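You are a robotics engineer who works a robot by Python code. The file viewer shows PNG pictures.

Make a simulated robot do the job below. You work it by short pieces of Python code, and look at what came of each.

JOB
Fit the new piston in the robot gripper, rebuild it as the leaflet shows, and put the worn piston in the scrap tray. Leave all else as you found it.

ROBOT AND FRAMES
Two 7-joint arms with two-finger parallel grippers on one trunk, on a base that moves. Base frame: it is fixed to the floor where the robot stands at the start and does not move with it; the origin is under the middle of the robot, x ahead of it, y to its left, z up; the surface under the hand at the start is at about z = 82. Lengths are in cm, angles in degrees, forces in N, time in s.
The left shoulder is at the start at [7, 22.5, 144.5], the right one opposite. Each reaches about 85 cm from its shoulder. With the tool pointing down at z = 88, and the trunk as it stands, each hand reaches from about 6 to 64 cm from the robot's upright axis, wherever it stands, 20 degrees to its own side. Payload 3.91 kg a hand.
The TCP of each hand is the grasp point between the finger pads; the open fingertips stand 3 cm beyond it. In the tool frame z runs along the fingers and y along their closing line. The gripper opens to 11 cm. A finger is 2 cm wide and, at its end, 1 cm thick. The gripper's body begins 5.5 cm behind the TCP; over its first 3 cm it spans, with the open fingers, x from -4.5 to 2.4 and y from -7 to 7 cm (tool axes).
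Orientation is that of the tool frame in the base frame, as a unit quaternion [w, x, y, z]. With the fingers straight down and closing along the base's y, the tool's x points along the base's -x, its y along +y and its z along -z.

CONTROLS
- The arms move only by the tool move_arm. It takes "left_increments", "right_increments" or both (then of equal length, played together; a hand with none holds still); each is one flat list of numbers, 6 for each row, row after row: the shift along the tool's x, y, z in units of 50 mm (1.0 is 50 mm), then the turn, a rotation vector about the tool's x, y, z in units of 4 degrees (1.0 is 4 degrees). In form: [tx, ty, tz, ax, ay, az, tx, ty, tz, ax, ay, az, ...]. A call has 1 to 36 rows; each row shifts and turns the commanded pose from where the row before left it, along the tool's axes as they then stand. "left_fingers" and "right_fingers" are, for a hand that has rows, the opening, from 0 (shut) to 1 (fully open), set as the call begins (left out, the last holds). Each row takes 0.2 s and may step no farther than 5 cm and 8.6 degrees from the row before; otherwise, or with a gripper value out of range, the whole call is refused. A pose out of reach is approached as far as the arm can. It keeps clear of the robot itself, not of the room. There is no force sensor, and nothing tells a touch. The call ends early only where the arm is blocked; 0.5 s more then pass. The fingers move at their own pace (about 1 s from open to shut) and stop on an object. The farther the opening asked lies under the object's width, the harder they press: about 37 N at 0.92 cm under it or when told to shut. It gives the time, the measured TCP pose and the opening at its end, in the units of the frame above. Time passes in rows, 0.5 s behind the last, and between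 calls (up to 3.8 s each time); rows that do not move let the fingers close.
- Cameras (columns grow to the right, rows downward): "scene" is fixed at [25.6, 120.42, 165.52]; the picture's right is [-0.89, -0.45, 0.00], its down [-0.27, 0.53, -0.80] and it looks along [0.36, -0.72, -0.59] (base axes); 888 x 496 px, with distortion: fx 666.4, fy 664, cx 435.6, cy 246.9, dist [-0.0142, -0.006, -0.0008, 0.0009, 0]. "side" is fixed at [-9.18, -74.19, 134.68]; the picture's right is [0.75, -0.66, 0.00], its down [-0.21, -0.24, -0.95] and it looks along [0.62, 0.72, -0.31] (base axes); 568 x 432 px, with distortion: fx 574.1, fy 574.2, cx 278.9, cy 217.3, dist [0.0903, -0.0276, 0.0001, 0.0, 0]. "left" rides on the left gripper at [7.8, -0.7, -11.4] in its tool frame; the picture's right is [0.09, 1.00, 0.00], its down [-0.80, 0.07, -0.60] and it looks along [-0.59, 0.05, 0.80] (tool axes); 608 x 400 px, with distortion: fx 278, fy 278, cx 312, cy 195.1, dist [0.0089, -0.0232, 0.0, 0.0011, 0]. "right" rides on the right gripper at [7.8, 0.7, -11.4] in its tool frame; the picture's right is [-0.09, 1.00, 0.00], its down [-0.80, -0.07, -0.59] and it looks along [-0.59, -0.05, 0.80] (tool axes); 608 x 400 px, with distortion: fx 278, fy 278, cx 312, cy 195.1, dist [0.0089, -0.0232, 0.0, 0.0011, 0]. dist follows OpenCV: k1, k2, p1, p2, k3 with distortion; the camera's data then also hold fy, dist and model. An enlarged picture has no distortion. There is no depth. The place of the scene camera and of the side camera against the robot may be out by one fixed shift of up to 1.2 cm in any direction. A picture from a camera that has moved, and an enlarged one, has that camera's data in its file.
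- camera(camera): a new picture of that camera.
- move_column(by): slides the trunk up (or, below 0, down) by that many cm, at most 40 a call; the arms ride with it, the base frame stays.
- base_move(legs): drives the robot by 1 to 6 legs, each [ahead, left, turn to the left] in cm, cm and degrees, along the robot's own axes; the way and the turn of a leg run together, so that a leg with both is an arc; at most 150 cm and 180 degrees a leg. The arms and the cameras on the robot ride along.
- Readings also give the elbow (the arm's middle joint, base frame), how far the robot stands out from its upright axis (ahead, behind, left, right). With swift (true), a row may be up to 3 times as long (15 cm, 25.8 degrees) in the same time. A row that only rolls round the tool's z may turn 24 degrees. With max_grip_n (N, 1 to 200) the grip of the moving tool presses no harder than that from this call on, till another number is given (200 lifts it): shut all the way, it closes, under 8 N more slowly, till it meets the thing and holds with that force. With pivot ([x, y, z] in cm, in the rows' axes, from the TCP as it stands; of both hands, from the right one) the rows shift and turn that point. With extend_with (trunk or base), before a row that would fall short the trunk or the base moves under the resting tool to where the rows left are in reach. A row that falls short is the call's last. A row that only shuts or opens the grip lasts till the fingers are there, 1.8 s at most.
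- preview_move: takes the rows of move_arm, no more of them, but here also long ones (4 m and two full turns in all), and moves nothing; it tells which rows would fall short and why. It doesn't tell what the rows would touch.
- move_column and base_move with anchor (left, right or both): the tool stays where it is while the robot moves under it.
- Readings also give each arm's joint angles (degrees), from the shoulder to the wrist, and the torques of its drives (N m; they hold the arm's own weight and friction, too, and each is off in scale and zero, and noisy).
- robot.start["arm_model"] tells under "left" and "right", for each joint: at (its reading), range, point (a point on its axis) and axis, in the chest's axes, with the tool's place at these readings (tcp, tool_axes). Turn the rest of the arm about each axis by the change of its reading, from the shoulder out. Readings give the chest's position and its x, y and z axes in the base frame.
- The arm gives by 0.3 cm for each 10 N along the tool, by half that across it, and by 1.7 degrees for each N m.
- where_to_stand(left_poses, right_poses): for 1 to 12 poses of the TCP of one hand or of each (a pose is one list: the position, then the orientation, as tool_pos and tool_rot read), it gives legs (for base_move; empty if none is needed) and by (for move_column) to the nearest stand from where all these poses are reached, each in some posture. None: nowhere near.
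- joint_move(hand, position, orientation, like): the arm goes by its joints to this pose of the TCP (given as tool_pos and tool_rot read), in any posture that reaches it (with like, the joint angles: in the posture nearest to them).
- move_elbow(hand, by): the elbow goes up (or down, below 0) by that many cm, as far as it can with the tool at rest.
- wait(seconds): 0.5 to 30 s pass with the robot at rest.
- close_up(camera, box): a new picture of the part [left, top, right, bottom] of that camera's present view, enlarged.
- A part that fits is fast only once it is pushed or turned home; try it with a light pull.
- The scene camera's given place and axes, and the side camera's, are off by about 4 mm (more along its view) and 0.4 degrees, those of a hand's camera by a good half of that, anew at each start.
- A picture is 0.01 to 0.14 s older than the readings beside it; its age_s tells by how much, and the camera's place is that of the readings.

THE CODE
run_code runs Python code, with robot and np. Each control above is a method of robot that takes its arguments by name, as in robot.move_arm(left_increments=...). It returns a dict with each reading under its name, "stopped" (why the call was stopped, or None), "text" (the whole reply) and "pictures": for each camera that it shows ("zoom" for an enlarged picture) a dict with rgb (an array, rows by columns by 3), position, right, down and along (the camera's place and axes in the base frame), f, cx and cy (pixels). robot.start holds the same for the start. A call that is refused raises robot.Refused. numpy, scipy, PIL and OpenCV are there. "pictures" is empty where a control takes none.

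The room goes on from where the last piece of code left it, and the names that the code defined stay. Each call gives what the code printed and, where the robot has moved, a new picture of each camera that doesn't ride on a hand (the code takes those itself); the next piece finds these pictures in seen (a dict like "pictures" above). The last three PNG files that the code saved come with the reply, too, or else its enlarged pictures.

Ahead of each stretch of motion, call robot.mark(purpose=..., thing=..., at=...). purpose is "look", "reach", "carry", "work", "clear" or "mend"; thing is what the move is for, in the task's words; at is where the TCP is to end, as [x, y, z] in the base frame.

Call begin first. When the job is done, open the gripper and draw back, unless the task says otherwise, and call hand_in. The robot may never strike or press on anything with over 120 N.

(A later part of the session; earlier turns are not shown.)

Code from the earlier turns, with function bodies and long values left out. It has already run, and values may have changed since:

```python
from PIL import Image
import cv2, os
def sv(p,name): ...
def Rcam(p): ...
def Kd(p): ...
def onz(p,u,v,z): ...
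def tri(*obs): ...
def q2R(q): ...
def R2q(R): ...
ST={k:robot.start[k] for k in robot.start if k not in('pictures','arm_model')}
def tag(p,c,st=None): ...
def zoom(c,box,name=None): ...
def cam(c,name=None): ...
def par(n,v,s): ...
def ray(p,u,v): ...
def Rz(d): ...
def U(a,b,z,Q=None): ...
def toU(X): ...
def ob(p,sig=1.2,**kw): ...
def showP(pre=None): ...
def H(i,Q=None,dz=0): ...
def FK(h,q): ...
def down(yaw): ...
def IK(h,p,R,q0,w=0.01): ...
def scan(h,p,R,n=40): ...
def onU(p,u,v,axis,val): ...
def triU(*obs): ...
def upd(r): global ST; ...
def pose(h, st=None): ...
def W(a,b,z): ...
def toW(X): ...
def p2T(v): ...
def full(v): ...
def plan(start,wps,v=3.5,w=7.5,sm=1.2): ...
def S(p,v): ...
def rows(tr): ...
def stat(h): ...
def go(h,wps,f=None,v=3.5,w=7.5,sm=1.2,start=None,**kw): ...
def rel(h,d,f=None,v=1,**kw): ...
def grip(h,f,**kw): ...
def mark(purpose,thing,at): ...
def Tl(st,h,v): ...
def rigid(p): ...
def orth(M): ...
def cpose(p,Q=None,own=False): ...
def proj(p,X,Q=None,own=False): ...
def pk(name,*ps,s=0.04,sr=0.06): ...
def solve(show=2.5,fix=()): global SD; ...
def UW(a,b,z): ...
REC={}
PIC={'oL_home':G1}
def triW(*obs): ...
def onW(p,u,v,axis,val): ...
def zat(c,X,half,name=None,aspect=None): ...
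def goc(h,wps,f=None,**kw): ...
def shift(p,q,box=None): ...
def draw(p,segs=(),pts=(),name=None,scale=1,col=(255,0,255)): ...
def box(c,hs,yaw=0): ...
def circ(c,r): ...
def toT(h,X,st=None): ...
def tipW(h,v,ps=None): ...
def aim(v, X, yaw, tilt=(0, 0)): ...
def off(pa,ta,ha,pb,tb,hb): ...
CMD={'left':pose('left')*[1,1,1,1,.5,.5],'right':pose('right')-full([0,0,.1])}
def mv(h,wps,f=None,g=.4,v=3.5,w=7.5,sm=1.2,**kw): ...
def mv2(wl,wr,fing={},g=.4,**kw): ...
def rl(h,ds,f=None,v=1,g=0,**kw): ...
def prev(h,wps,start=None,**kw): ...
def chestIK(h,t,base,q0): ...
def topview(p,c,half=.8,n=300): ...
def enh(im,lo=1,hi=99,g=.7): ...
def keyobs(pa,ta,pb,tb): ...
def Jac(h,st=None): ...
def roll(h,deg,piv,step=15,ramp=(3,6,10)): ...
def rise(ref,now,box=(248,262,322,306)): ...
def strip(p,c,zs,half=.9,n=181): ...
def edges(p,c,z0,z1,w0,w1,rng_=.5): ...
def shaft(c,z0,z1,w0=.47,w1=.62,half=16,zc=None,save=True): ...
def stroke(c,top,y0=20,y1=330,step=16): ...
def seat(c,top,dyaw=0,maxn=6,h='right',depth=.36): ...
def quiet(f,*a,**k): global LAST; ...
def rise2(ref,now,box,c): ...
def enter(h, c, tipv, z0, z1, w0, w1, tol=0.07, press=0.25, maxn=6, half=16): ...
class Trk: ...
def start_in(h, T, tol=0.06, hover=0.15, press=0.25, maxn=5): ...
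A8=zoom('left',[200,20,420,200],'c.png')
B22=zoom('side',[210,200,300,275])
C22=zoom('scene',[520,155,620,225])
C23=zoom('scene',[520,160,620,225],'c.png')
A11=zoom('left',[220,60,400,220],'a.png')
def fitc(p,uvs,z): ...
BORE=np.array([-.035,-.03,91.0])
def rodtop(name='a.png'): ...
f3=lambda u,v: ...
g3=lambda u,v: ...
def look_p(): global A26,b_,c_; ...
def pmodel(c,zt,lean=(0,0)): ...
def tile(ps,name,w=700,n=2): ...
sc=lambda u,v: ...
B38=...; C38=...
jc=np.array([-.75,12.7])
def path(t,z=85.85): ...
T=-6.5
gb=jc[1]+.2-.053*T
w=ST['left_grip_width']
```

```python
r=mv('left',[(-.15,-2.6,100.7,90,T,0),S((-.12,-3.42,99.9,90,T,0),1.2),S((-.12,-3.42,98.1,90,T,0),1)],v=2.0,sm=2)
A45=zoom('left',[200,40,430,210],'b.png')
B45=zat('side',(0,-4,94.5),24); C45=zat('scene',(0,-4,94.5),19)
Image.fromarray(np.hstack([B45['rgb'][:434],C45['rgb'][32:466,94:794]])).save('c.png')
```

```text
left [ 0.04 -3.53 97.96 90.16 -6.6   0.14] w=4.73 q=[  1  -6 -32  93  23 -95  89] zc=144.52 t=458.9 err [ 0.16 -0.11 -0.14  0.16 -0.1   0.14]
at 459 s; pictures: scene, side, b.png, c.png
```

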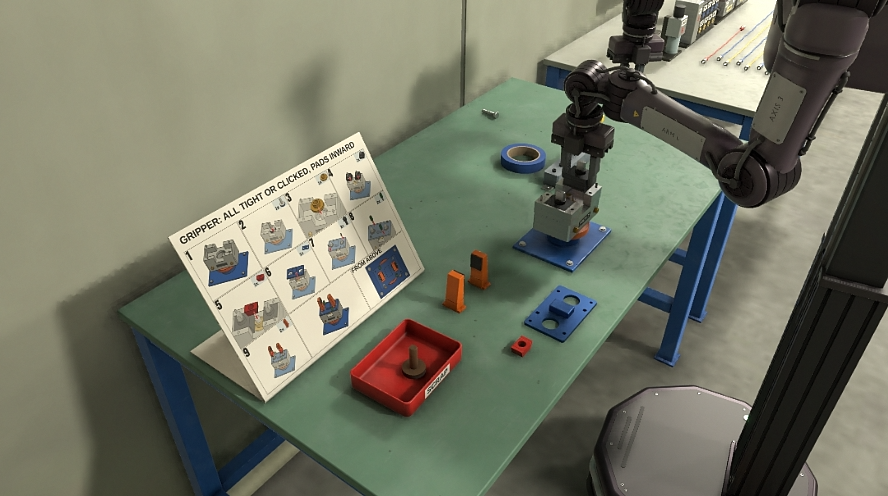

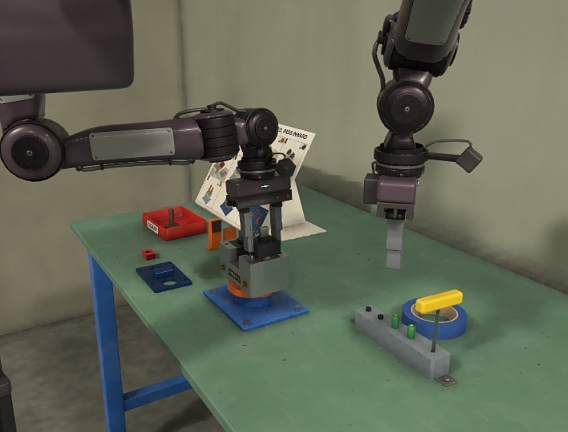

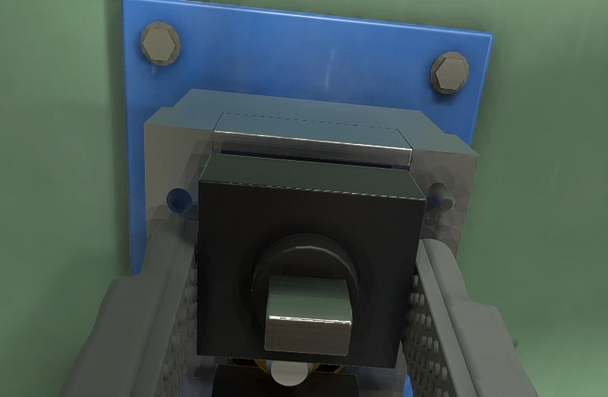

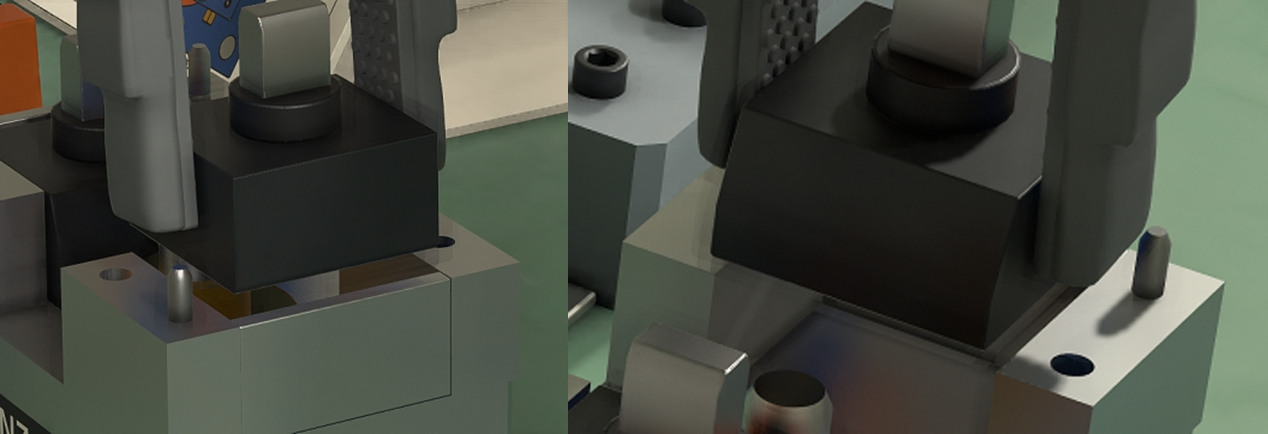

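```python
print('top -a-b',triW((B45,233,178),(A45,426,200)))
print('top +a-b',triW((B45,436,135),(A45,199,181),(C45,*sc(866,2))))
print('top -a+b',triW((C45,*sc(1018,197)),(A45,395,367)))
print('top +a+b',triW((C45,*sc(742,109)),(A45,197,354)))
print('bot -a-b',triW((B45,237,294),(A45,408,171)),'bot +a-b',triW((B45,438,247),(A45,211,154)))
print('pocket',onW(A45,213,148,2,93.56),onW(A45,410,166,2,93.56),onW(C38,*sc(842,165),2,93.56),onW(C38,*sc(1118,260),2,93.56),onW(B38,441,273,2,93.56),onW(B38,233,320,2,93.56))
```

```text
top -a-b (array([-2.33, -6.13, 96.55]), array([0.01, 0.01]))
top +a-b (array([ 2.35, -6.16, 96.58]), array([0.04, 0.05, 0.04]))
top -a+b (array([-2.35, -2.13, 96.61]), array([0.03, 0.03]))
top +a+b (array([ 2.36, -2.07, 96.56]), array([0.03, 0.03]))
bot -a-b (array([-2.32, -6.16, 94.09]), array([0.02, 0.02])) bot +a-b (array([ 2.4 , -6.13, 94.07]), array([0., 0.]))
pocket [ 2.4  -6.16 93.56] [-2.48 -6.15 93.56] [ 2.38 -6.24 93.56] [-2.51 -6.21 93.56] [ 2.38 -6.29 93.56] [-2.43 -6.21 93.56]
at 459 s; pictures: none, as the robot has not moved
```

```python
r=rl('left',[(-.04,.14,-.25),(-.04,.14,-1.22)],v=.45,sm=1)
A46=zoom('left',[200,40,430,210],'b.png'); print(ST['left_joint torques'])
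B46=zat('side',(0,-4,94.5),24); C46=zat('scene',(0,-4,94.5),19)
Image.fromarray(np.hstack([B46['rgb'][:434],C46['rgb'][32:466,94:794]])).save('c.png')
```

```text
left [-0.08 -3.33 96.92 90.16 -6.52  0.06] w=4.73 q=[  1  -6 -31  92  23 -93  88] zc=144.52 t=459.9 err [ 0.02 -0.    0.1   0.09  0.03  0.01]
[8.7, -8.41, -0.94, 10.16, 0.07, -0.09, -0.11]
at 460 s; pictures: scene, side, b.png, c.png
```

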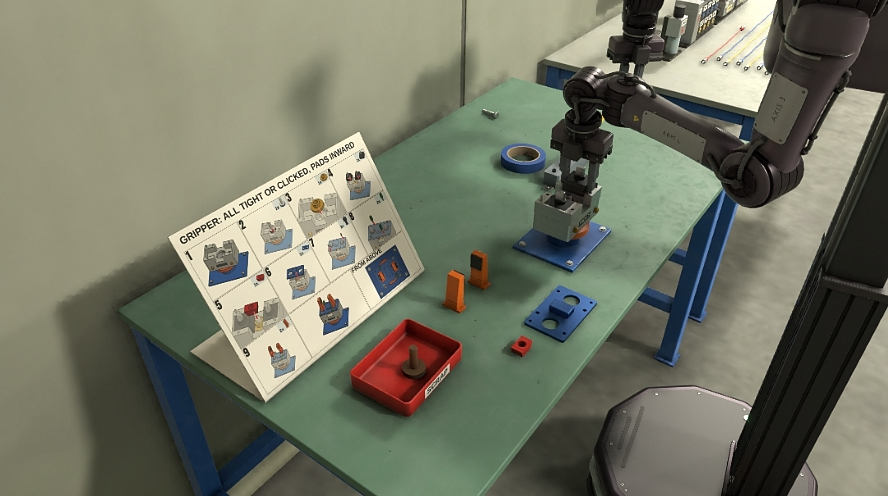

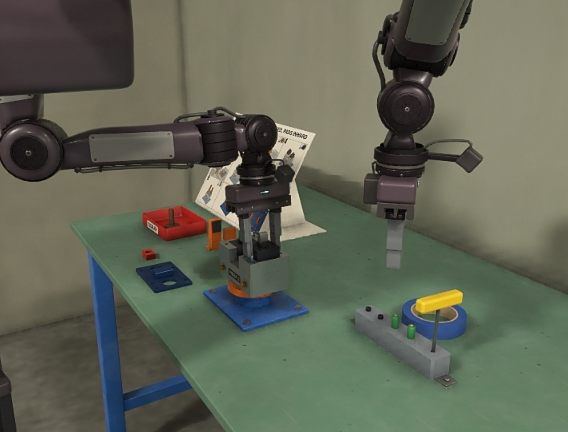

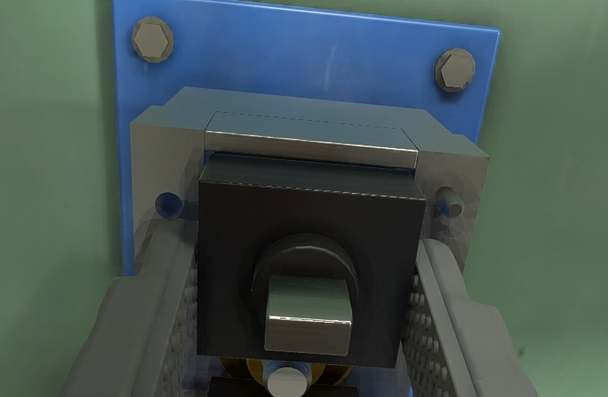

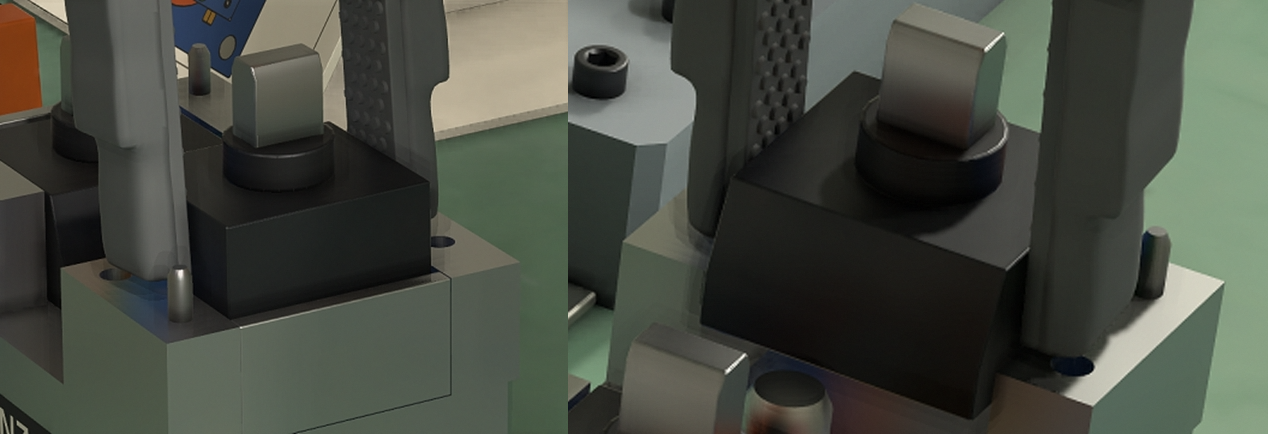

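```python
mark('carry','right jaw',(-.1,-3.3,96.9))
grip('left',5.1)
A47=zoom('left',[200,40,430,210],'b.png')
B47=zat('side',(0,-4,94.5),24); C47=zat('scene',(0,-4,94.5),19)
Image.fromarray(np.hstack([B47['rgb'][:434],C47['rgb'][32:466,94:794]])).save('c.png')
```

```text
left [-0.03 -3.35 96.87 90.16 -6.6   0.14] w=5.14 q=[  1  -6 -31  91  23 -93  88] zc=144.52 t=460.8
at 461 s; pictures: scene, side, b.png, c.png
```

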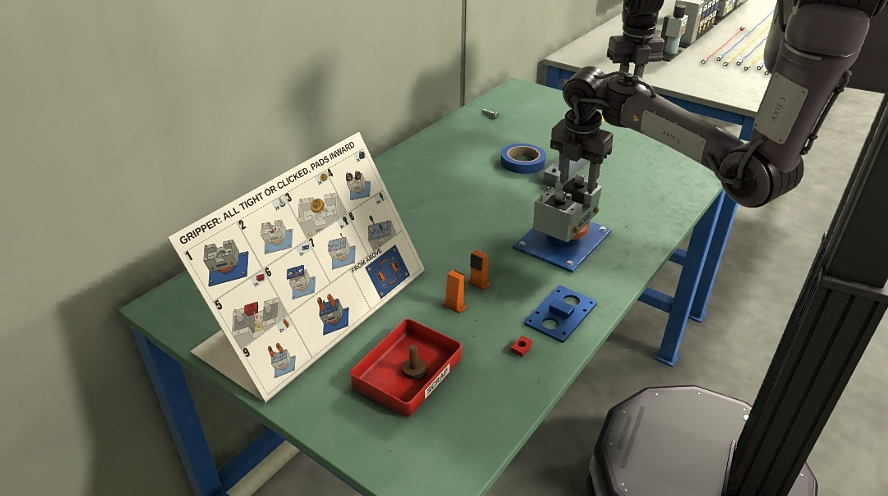

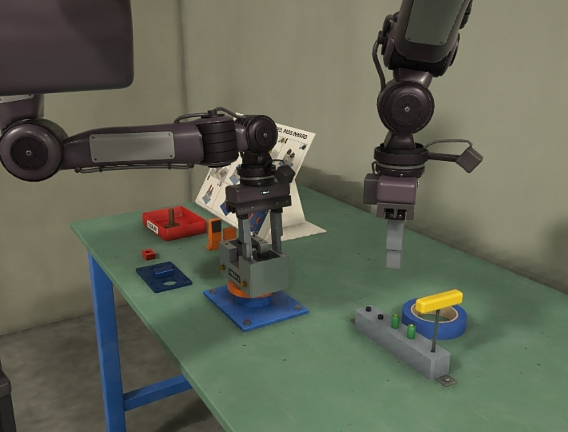

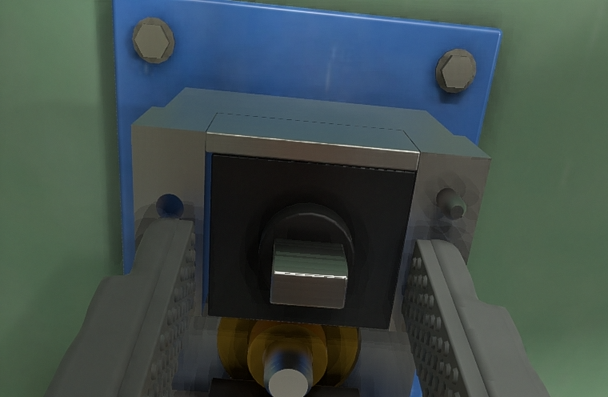

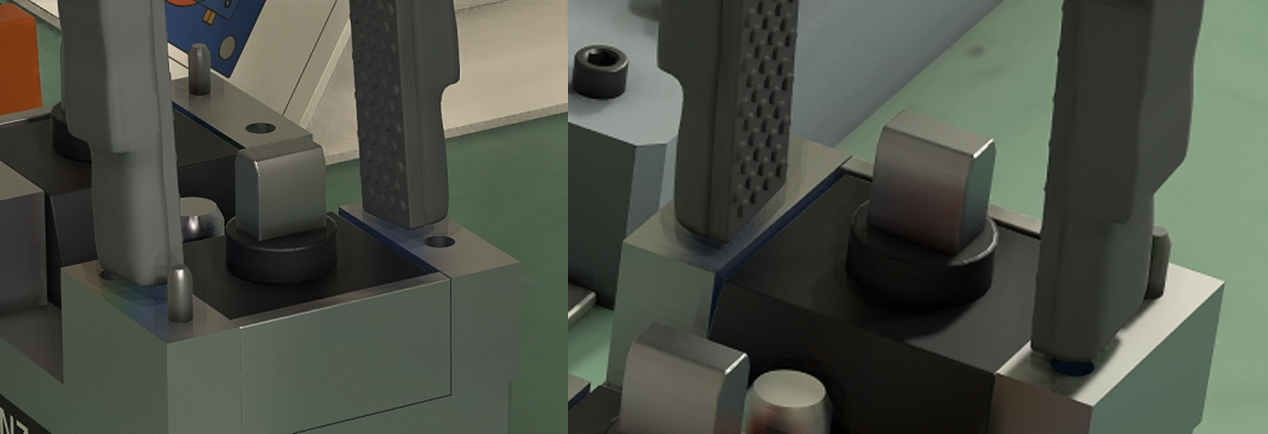

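```python
print('post R',triW((B47,279,148),(C47,*sc(937,133)),(A47,308,290)))
mark('reach','red wedge',(-10.03,33.38,85.35))
r=mv('left',[(-.1,-3.0,100.3,90,-5,0),(-2,4,100.6,90,-1,0),(-9,28,95,90,0,0),(-10.03,33.38,91.5,90,0,0),(-10.03,33.38,88,90,0,0)],v=3.2,sm=1.5)
A48=zoom('left',[220,50,410,200],'a.png')
C48=zat('scene',(-10,33.4,83.5),14,'b.png'); B48=zat('side',(-10,33.4,83.5),14,'c.png')
```

```text
post R (array([-0.1 , -4.  , 96.06]), array([0.03, 0.02, 0.03]))
left [-9.87 33.53 87.9  90.01 -0.09  0.07] w=5.14 q=[ -4  -4  27  87  13 -81  40] zc=144.39 t=464.5 err [ 0.16  0.15 -0.1   0.01 -0.09  0.07]
at 464 s; pictures: scene, side, a.png, b.png, c.png
```

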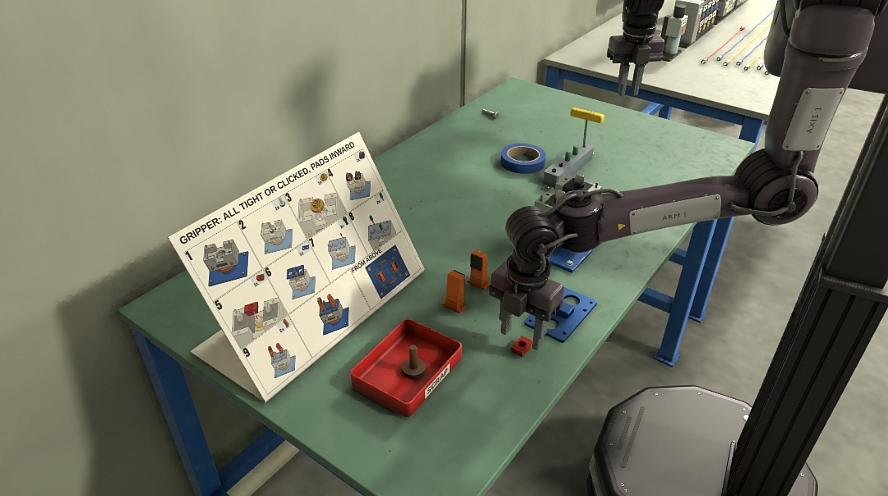

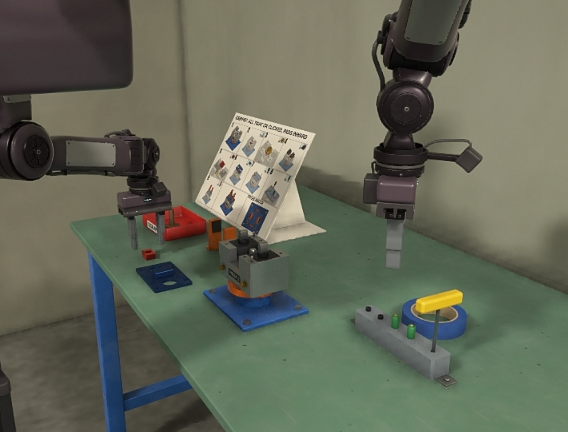

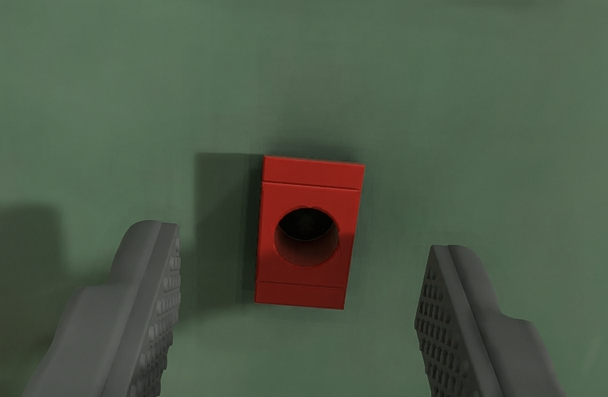

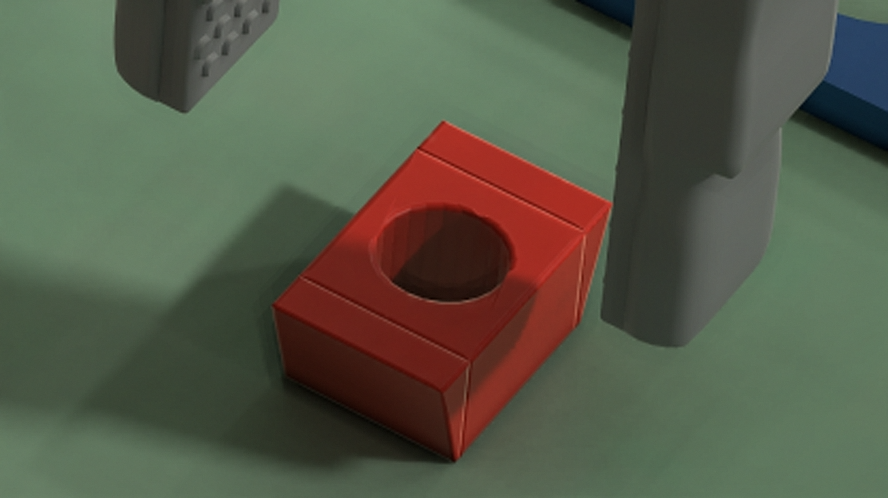

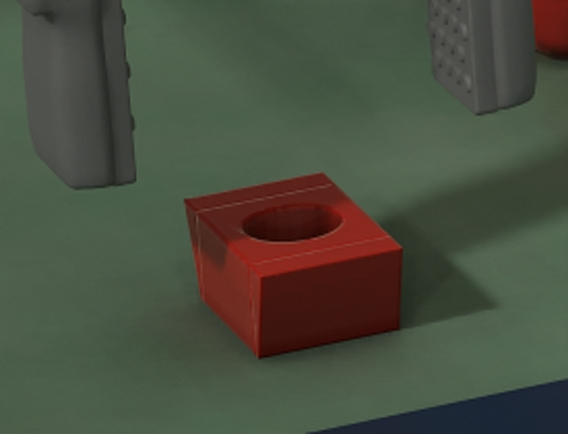

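```python
Xw,e=triW((C48,443,253),(B48,292,221.5),(A48,307,236.5)); print(Xw,e)
r=mv('left',[(Xw[0],Xw[1],85.35,90,0,0)],f=3.6,v=1.2,sm=1)
grip('left',0)
PIC['wd_g2']=zoom('left',[220,50,410,200],'a.png'); REC['wd_g2']=pose('left')
w=ST['left_grip_width']
if 2.0<w<2.4:
    mark('carry','red wedge',(-.05,-.05,95.3))
    r=mv('left',[(Xw[0],Xw[1]-.3,89,90,0,0),(-7.5,24,97,90,0,0),(-2.5,9,100.6,90,0,0),(-.1,.3,100.5,90,0,0),S((-.08,-.03,99.5,90,0,0),1.3),S((-.08,-.03,97.5,90,0,0),1)],v=2.5,sm=1.9)
    A49=zoom('left',[220,50,410,200],'b.png')
    B49=zat('side',(0,0,94.5),18); C49=zat('scene',(0,0,94.5),16)
    Image.fromarray(np.hstack([B49['rgb'][:434],C49['rgb'][32:466,94:794]])).save('c.png')
```

```text
[-9.96 33.36 83.4 ] [0.02 0.06 0.05]
left [-9.9  33.4  85.28 90.01  0.19 -0.31] w=3.6 q=[ -3  -4  28  82   8 -76  44] zc=144.43 t=465.7 err [ 0.06  0.04 -0.07  0.01  0.19 -0.31]
left [-10.06  33.41  85.25  90.01   0.26  -0.22] w=2.12 q=[ -3  -4  28  82   8 -76  44] zc=144.43 t=466.6
left [ 0.   -0.12 97.34 90.01  0.07  0.09] w=2.12 q=[  4   1 -36  93  25 -97  91] zc=144.46 t=471.3 err [ 0.08 -0.09 -0.16  0.01  0.07  0.09]
at 471 s; pictures: scene, side, a.png, b.png, c.png
```

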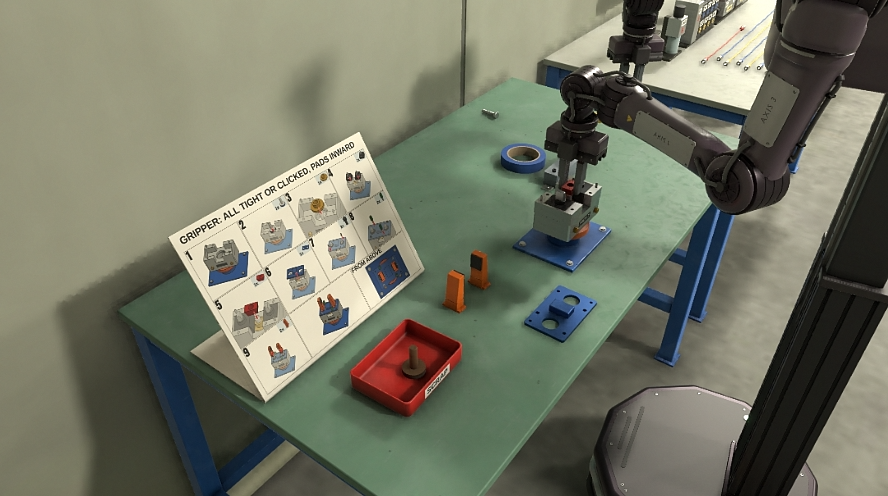

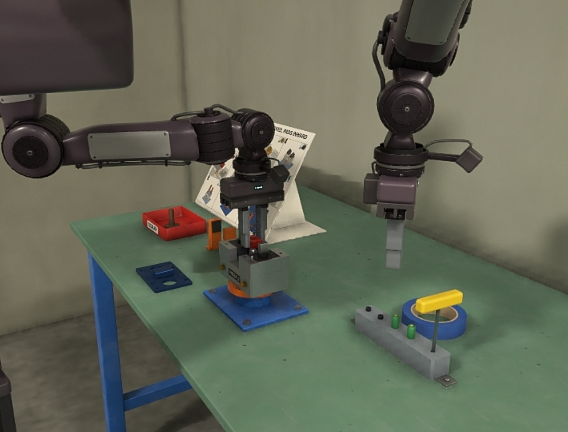

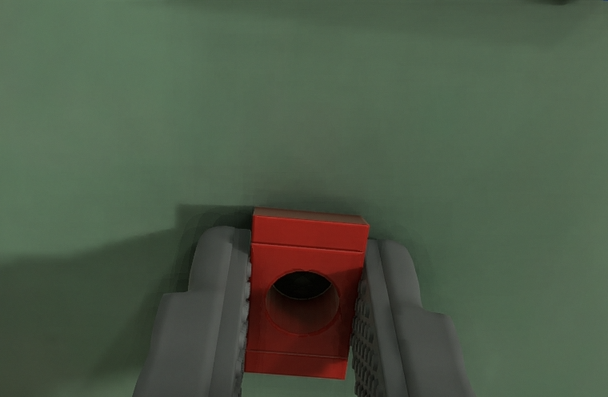

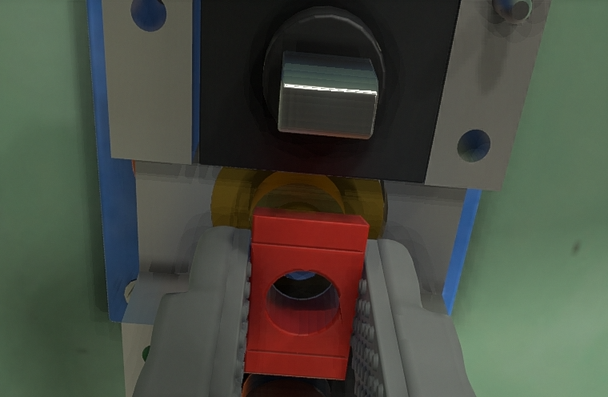

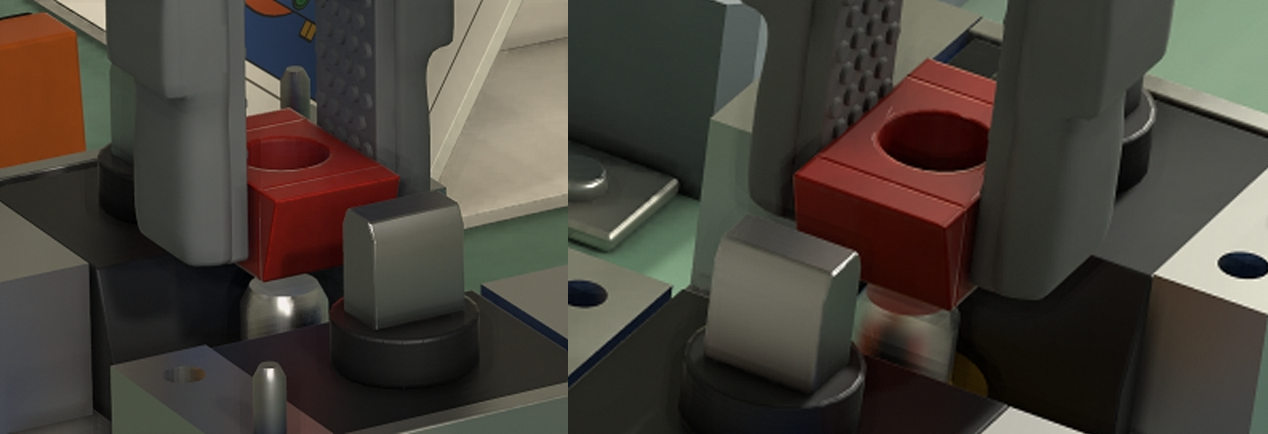

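```python
c1=triW((B49,289,108),(C49,*sc(794,175)),(A49,245,374)); c2=triW((B49,398,176),(C49,*sc(929,59)),(A49,254,214)); c3=triW((B49,264,202),(A49,368,224)); c4=triW((C49,*sc(948,230)),(A49,345,380))
print(c1,c2,c3,c4); print(np.mean([c1[0],c2[0],c3[0],c4[0]],0))
print(triW((B49,284,154),(C49,*sc(935,140)),(A49,303.5,302)))
print('rod',onW(B49,284,284,2,93.37))
ims=[]
for p in (B49,C49):
    p_=dict(p); p_['rgb']=enh(p['rgb']); ims.append(draw(p_,circ([*BORE[:2],95.55],.75)+circ([*BORE[:2],93.07],.7),scale=2))
Image.fromarray(np.hstack([ims[0][100:800,250:900],ims[1][160:860,500:1300]])).save('a.png')
```

```text
(array([ 1.04,  1.72, 95.6 ]), array([0.02, 0.02, 0.03])) (array([ 1.02, -1.93, 95.61]), array([0.02, 0.02, 0.03])) (array([-1.2 , -1.82, 95.55]), array([0.12, 0.12])) (array([-1.16,  1.72, 95.59]), array([0.04, 0.04]))
[-0.07 -0.08 95.59]
(array([-0.04, -0.14, 95.61]), array([0.01, 0.01, 0.01]))
rod [-0.03 -0.02 93.37]
at 471 s; pictures: a.png
```

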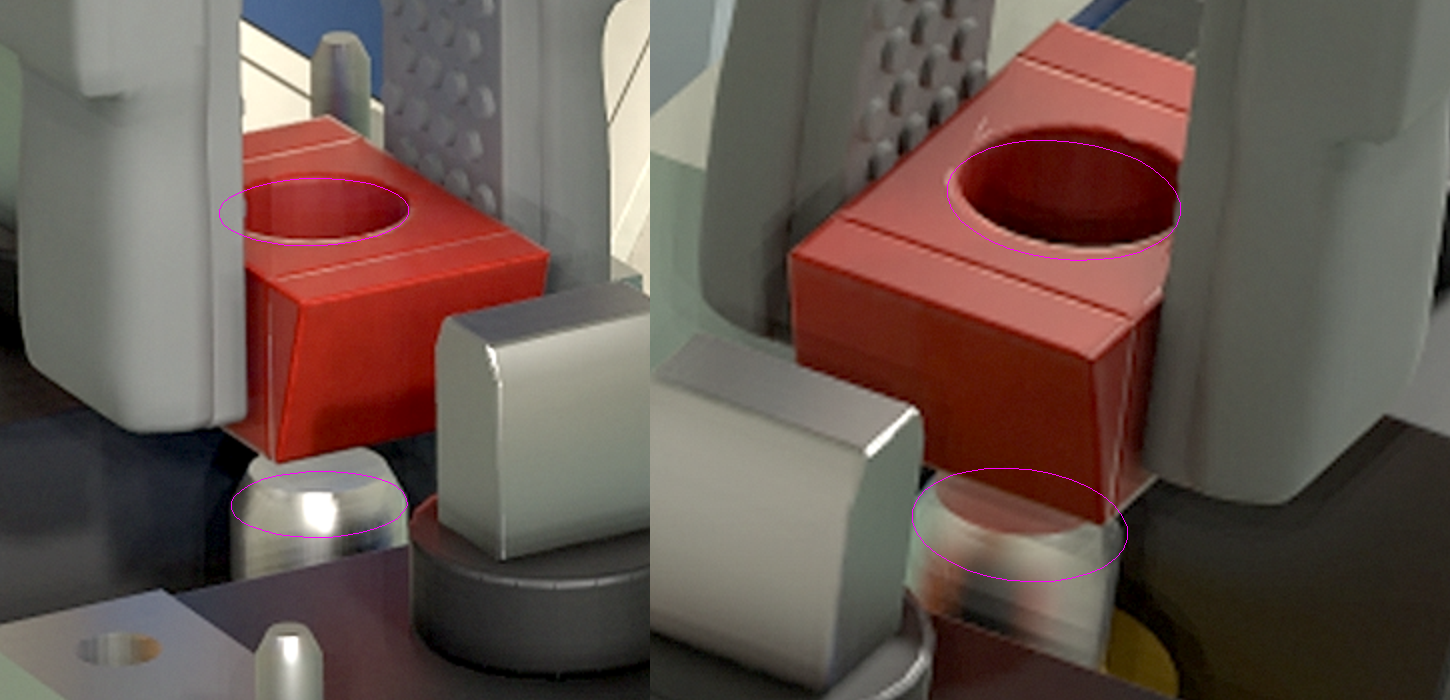

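```python
r=rl('left',[(.06,.14,-.35),(.07,.14,-2.1)],v=.55,sm=1)
A50=zoom('left',[220,50,410,200],'b.png'); print(ST['left_joint torques'])
B50=zat('side',(0,0,93.5),18); C50=zat('scene',(0,0,93.5),16)
Image.fromarray(np.hstack([B50['rgb'][:434],C50['rgb'][32:466,94:794]])).save('c.png')
tile([PIC['wd_home'],A11],'a.png')
```

```text
left [ 0.04  0.12 95.37 90.01 -0.01  0.16] w=2.12 q=[  3  -1 -34  90  24 -93  90] zc=144.46 t=472.6 err [ 0.02  0.05  0.03  0.01 -0.04  0.13]
[7.88, -5.88, 0.37, 8.14, 0.22, -0.07, -0.09]
at 473 s; pictures: scene, side, b.png, c.png, a.png
```

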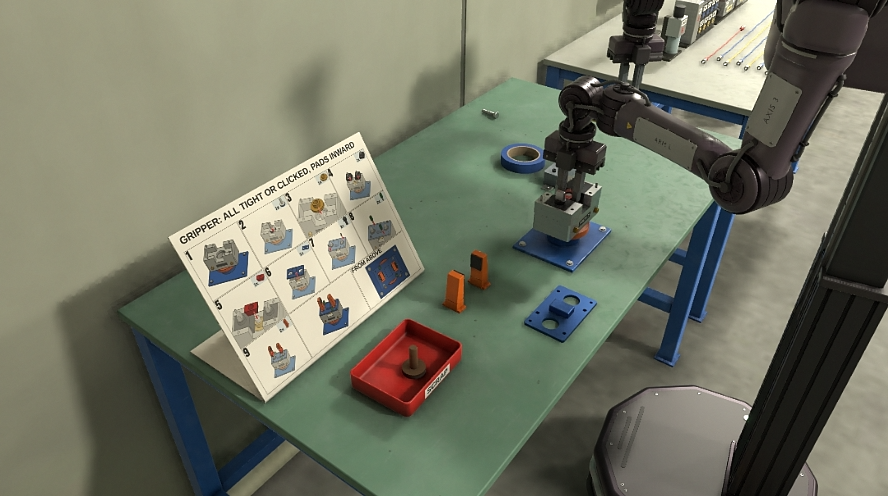

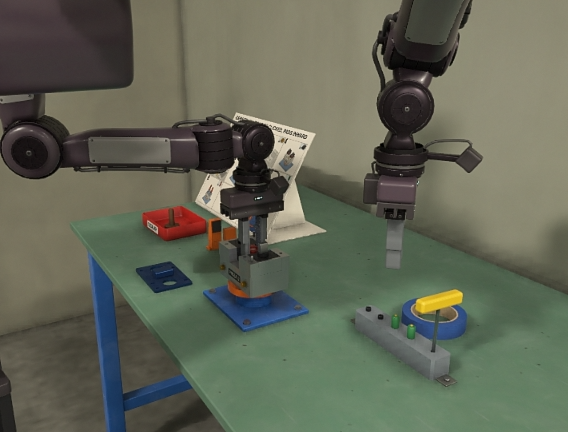

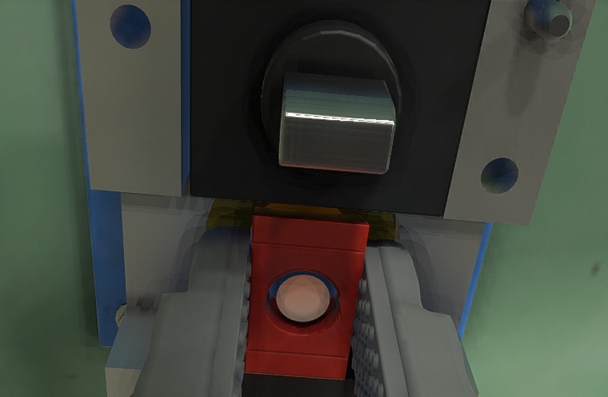

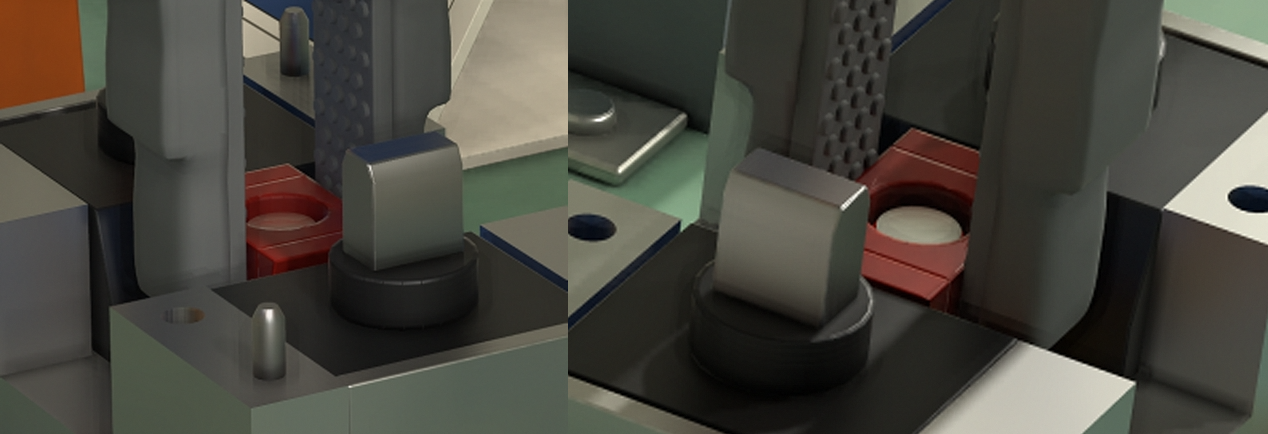

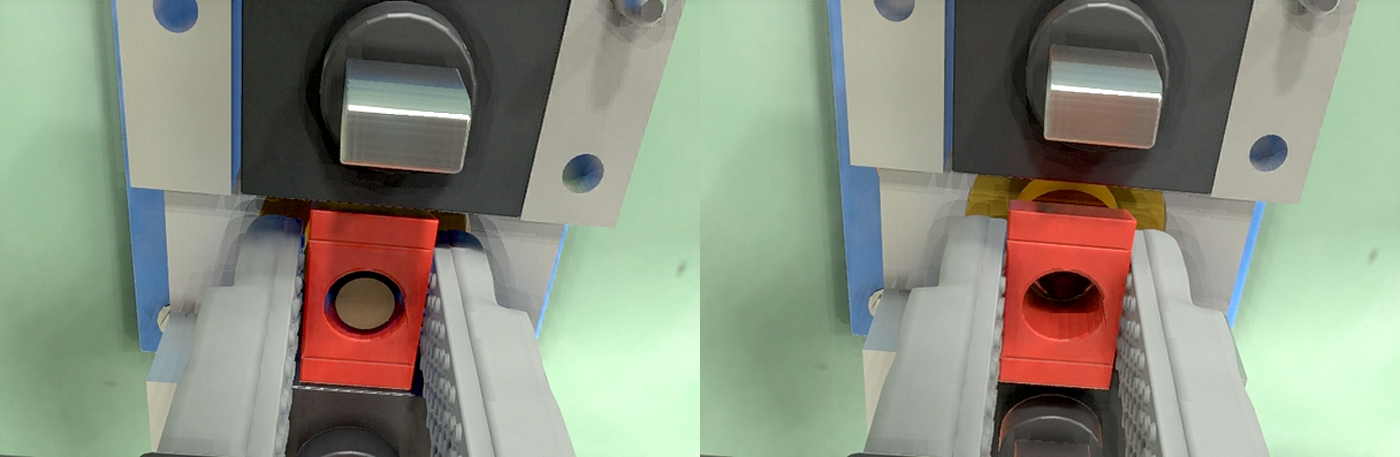

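```python
mark('work','red wedge',(0,0,95.1))
r=rl('left',[(0,0,-.75)],v=.3,sm=1); print(ST['left_joint torques'])
A51=zoom('left',[220,50,410,200],'b.png'); B51=zat('side',(0,0,93.5),18); C51=zat('scene',(0,0,93.5),16)
print(shift(C50,C51,(400,160,490,205)),shift(B50,B51,(250,160,335,255)))
print(triW((B50,290,164),(C50,*sc(918,228)))[0], triW((B49,289,108),(C49,*sc(794,175)))[0])
Image.fromarray(np.hstack([B51['rgb'][:434],C51['rgb'][32:466,94:794]])).save('c.png')
tile([B22,C22],'a.png')
```

```text
left [-0.1  -0.07 95.14 90.17  0.09 -0.07] w=2.12 q=[  3  -1 -34  89  24 -93  90] zc=144.52 t=473.7 err [-0.12 -0.14  0.55  0.17  0.06 -0.11]
[5.14, -5.64, -0.09, 4.03, 0.02, 0.23, -0.15]
(array([-0.62,  7.06]), 0.9) (array([1.63, 7.86]), 0.68)
[ 0.05  0.45 93.93] [ 1.03  1.69 95.59]
at 474 s; pictures: scene, side, b.png, c.png, a.png
```

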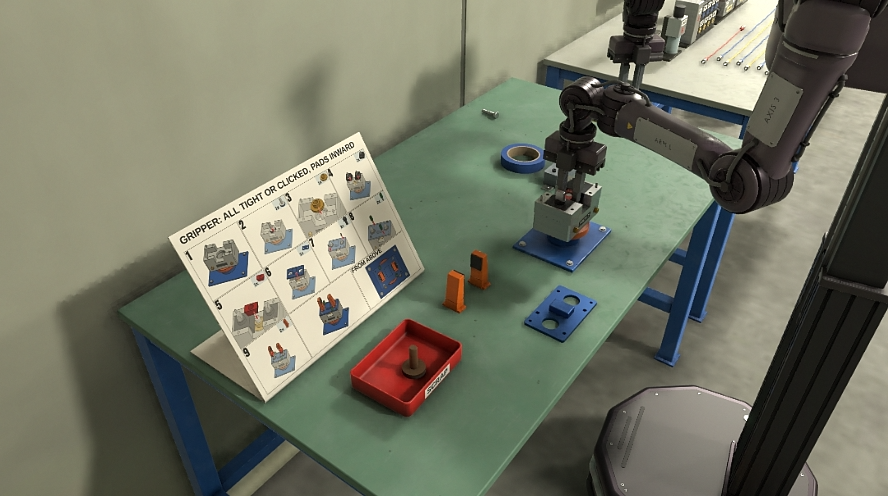

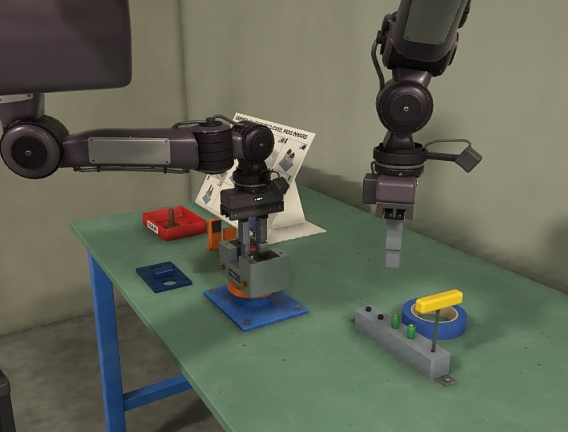

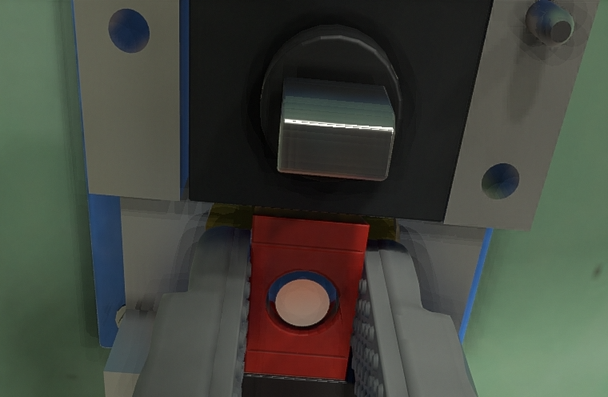

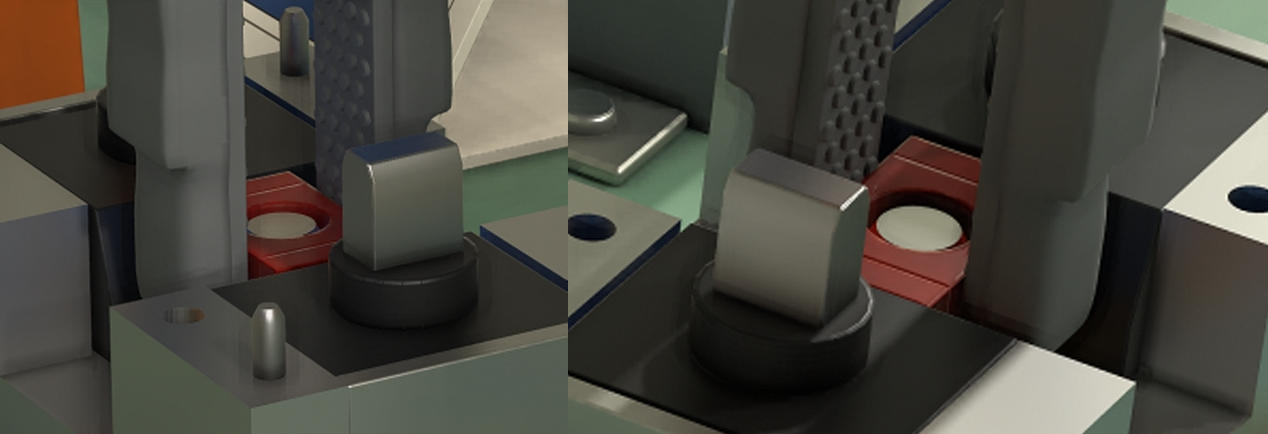

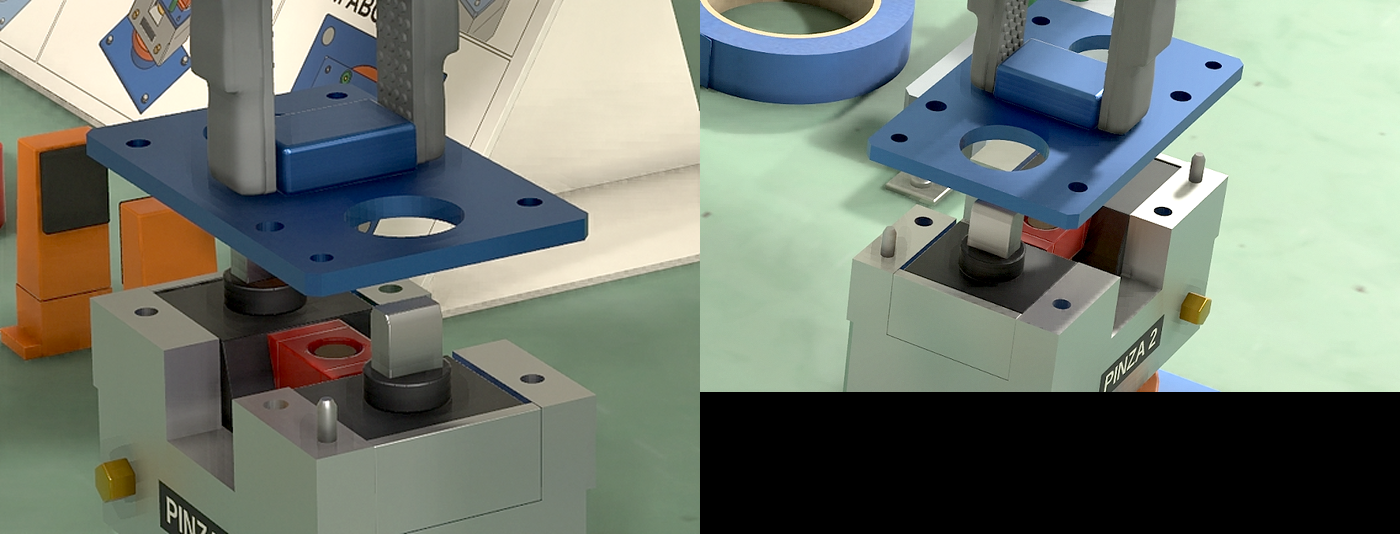

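```python
print(triW((C51,*sc(916,136)),(A51,254,214)),triW((B51,291,171),(A51,245,374)))
def warp(p,q):
    # resample picture p into the view q (same camera place)
    h_,w_=q['rgb'].shape[:2]; u,v=np.meshgrid(np.arange(w_),np.arange(h_))
    d=((u-q['cx'])/q['f'])[...,None]*np.array(q['right'])+((v-q['cy'])/q['f'])[...,None]*np.array(q['down'])+np.array(q['along'])
    z=d@np.array(p['along']); mx=(d@np.array(p['right']))/z*p['f']+p['cx']; my=(d@np.array(p['down']))/z*p['f']+p['cy']
    o=dict(q); o['rgb']=cv2.remap(p['rgb'],mx.astype(np.float32),my.astype(np.float32),cv2.INTER_CUBIC); return o
o1=warp(B22,B51); o2=warp(C23,C51)
top=np.hstack([enh(o1['rgb'])[60:380,120:500],enh(o2['rgb'])[100:420,250:680]]); bot=np.hstack([enh(B51['rgb'])[60:380,120:500],enh(C51['rgb'])[100:420,250:680]])
Image.fromarray(cv2.resize(np.vstack([top,bot]),None,fx=1.6,fy=1.6,interpolation=cv2.INTER_CUBIC)).save('a.png')
print(shift(o1,B51,(252,160,335,255)),shift(o2,C51,(400,160,490,300)))
```

```text
(array([ 1.  , -1.88, 93.44]), array([0.01, 0.01])) (array([ 1.01,  1.71, 93.52]), array([0.05, 0.05]))
(array([-138.67,  167.86]), 0.51) (array([158.16, 131.98]), 0.59)
at 474 s; pictures: a.png
```

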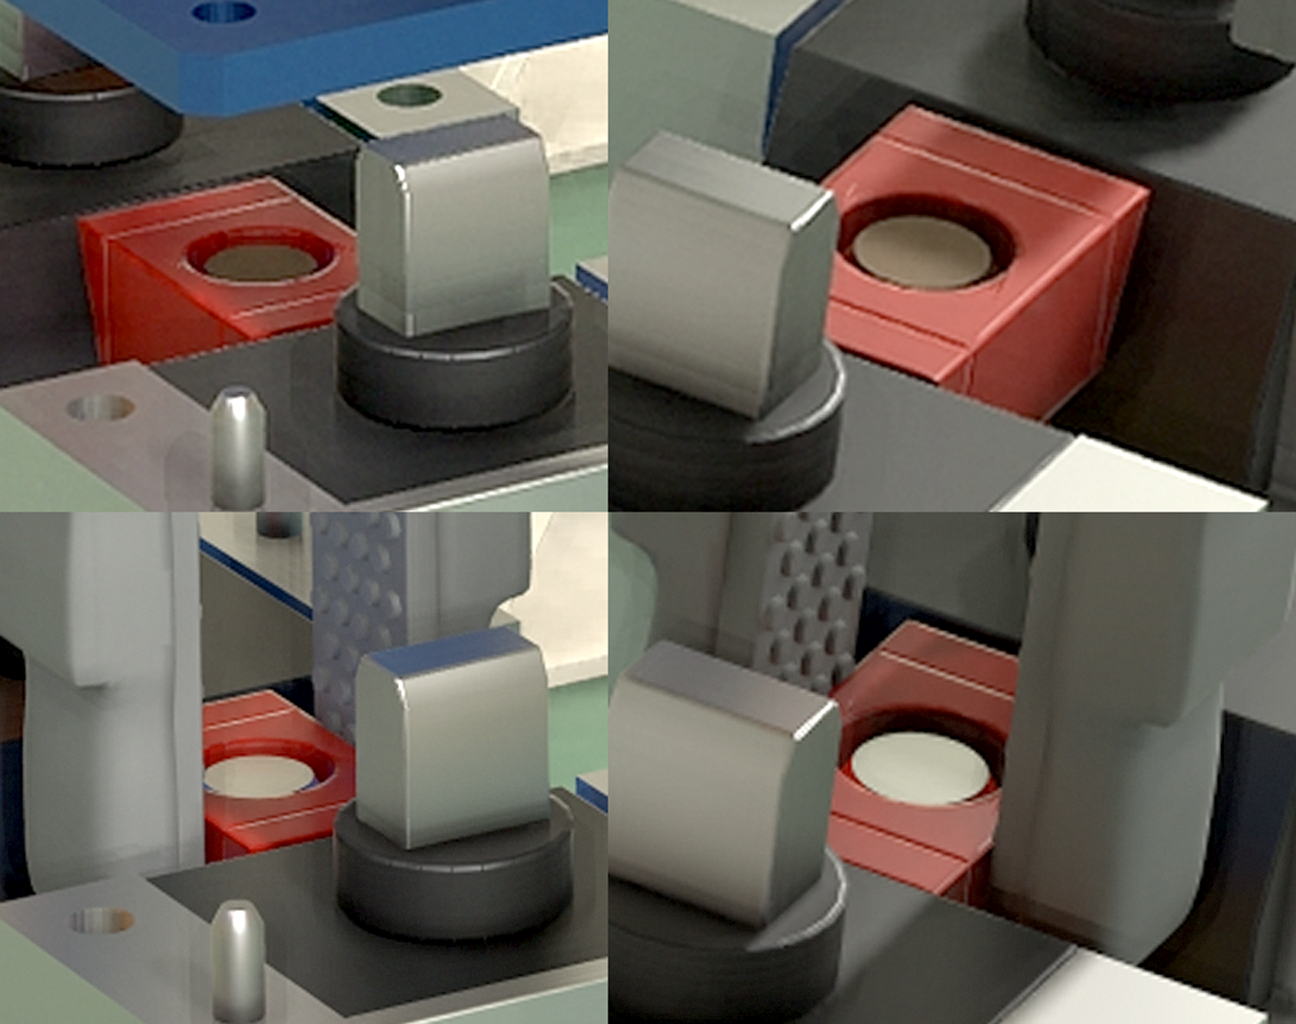

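```python
mark('clear','red wedge',(0,0,100.3))
r=rl('left',[(0,0,.55),(0,0,.55)],f=3.4,v=.3,sm=1)
mark('reach','blue cover',(-10.87,21.03,85.67))
r=mv('left',[(-.05,0,100.6,90,0,0),(-4,7,100.3,90,0,0),(-10.87,20,94,90,0,0),(-10.87,21.03,88.3,90,0,0)],f=5.3,v=3.2,sm=1.4)
A52=zoom('left',[180,10,450,220],'a.png')
C52=zat('scene',(-10.9,21,83),32,'b.png'); tile([PIC['cov_home'],PIC['cov_park'],PIC['cov_rel'],A8],'c.png')
```

```text
left [-0.19  0.2  95.2  90.08  0.16  0.01] w=3.44 q=[  3   0 -35  90  25 -93  90] zc=144.45 t=474.8 err [-0.21  0.13  0.06  0.08  0.13 -0.02]
left [-11.02  20.95  88.33  90.17   0.23   0.1 ] w=5.37 q=[-17  -5   5  98  19 -80  54] zc=144.49 t=477.9 err [-0.15 -0.08  0.03  0.17  0.23  0.1 ]
at 478 s; pictures: scene, side, a.png, b.png, c.png
```

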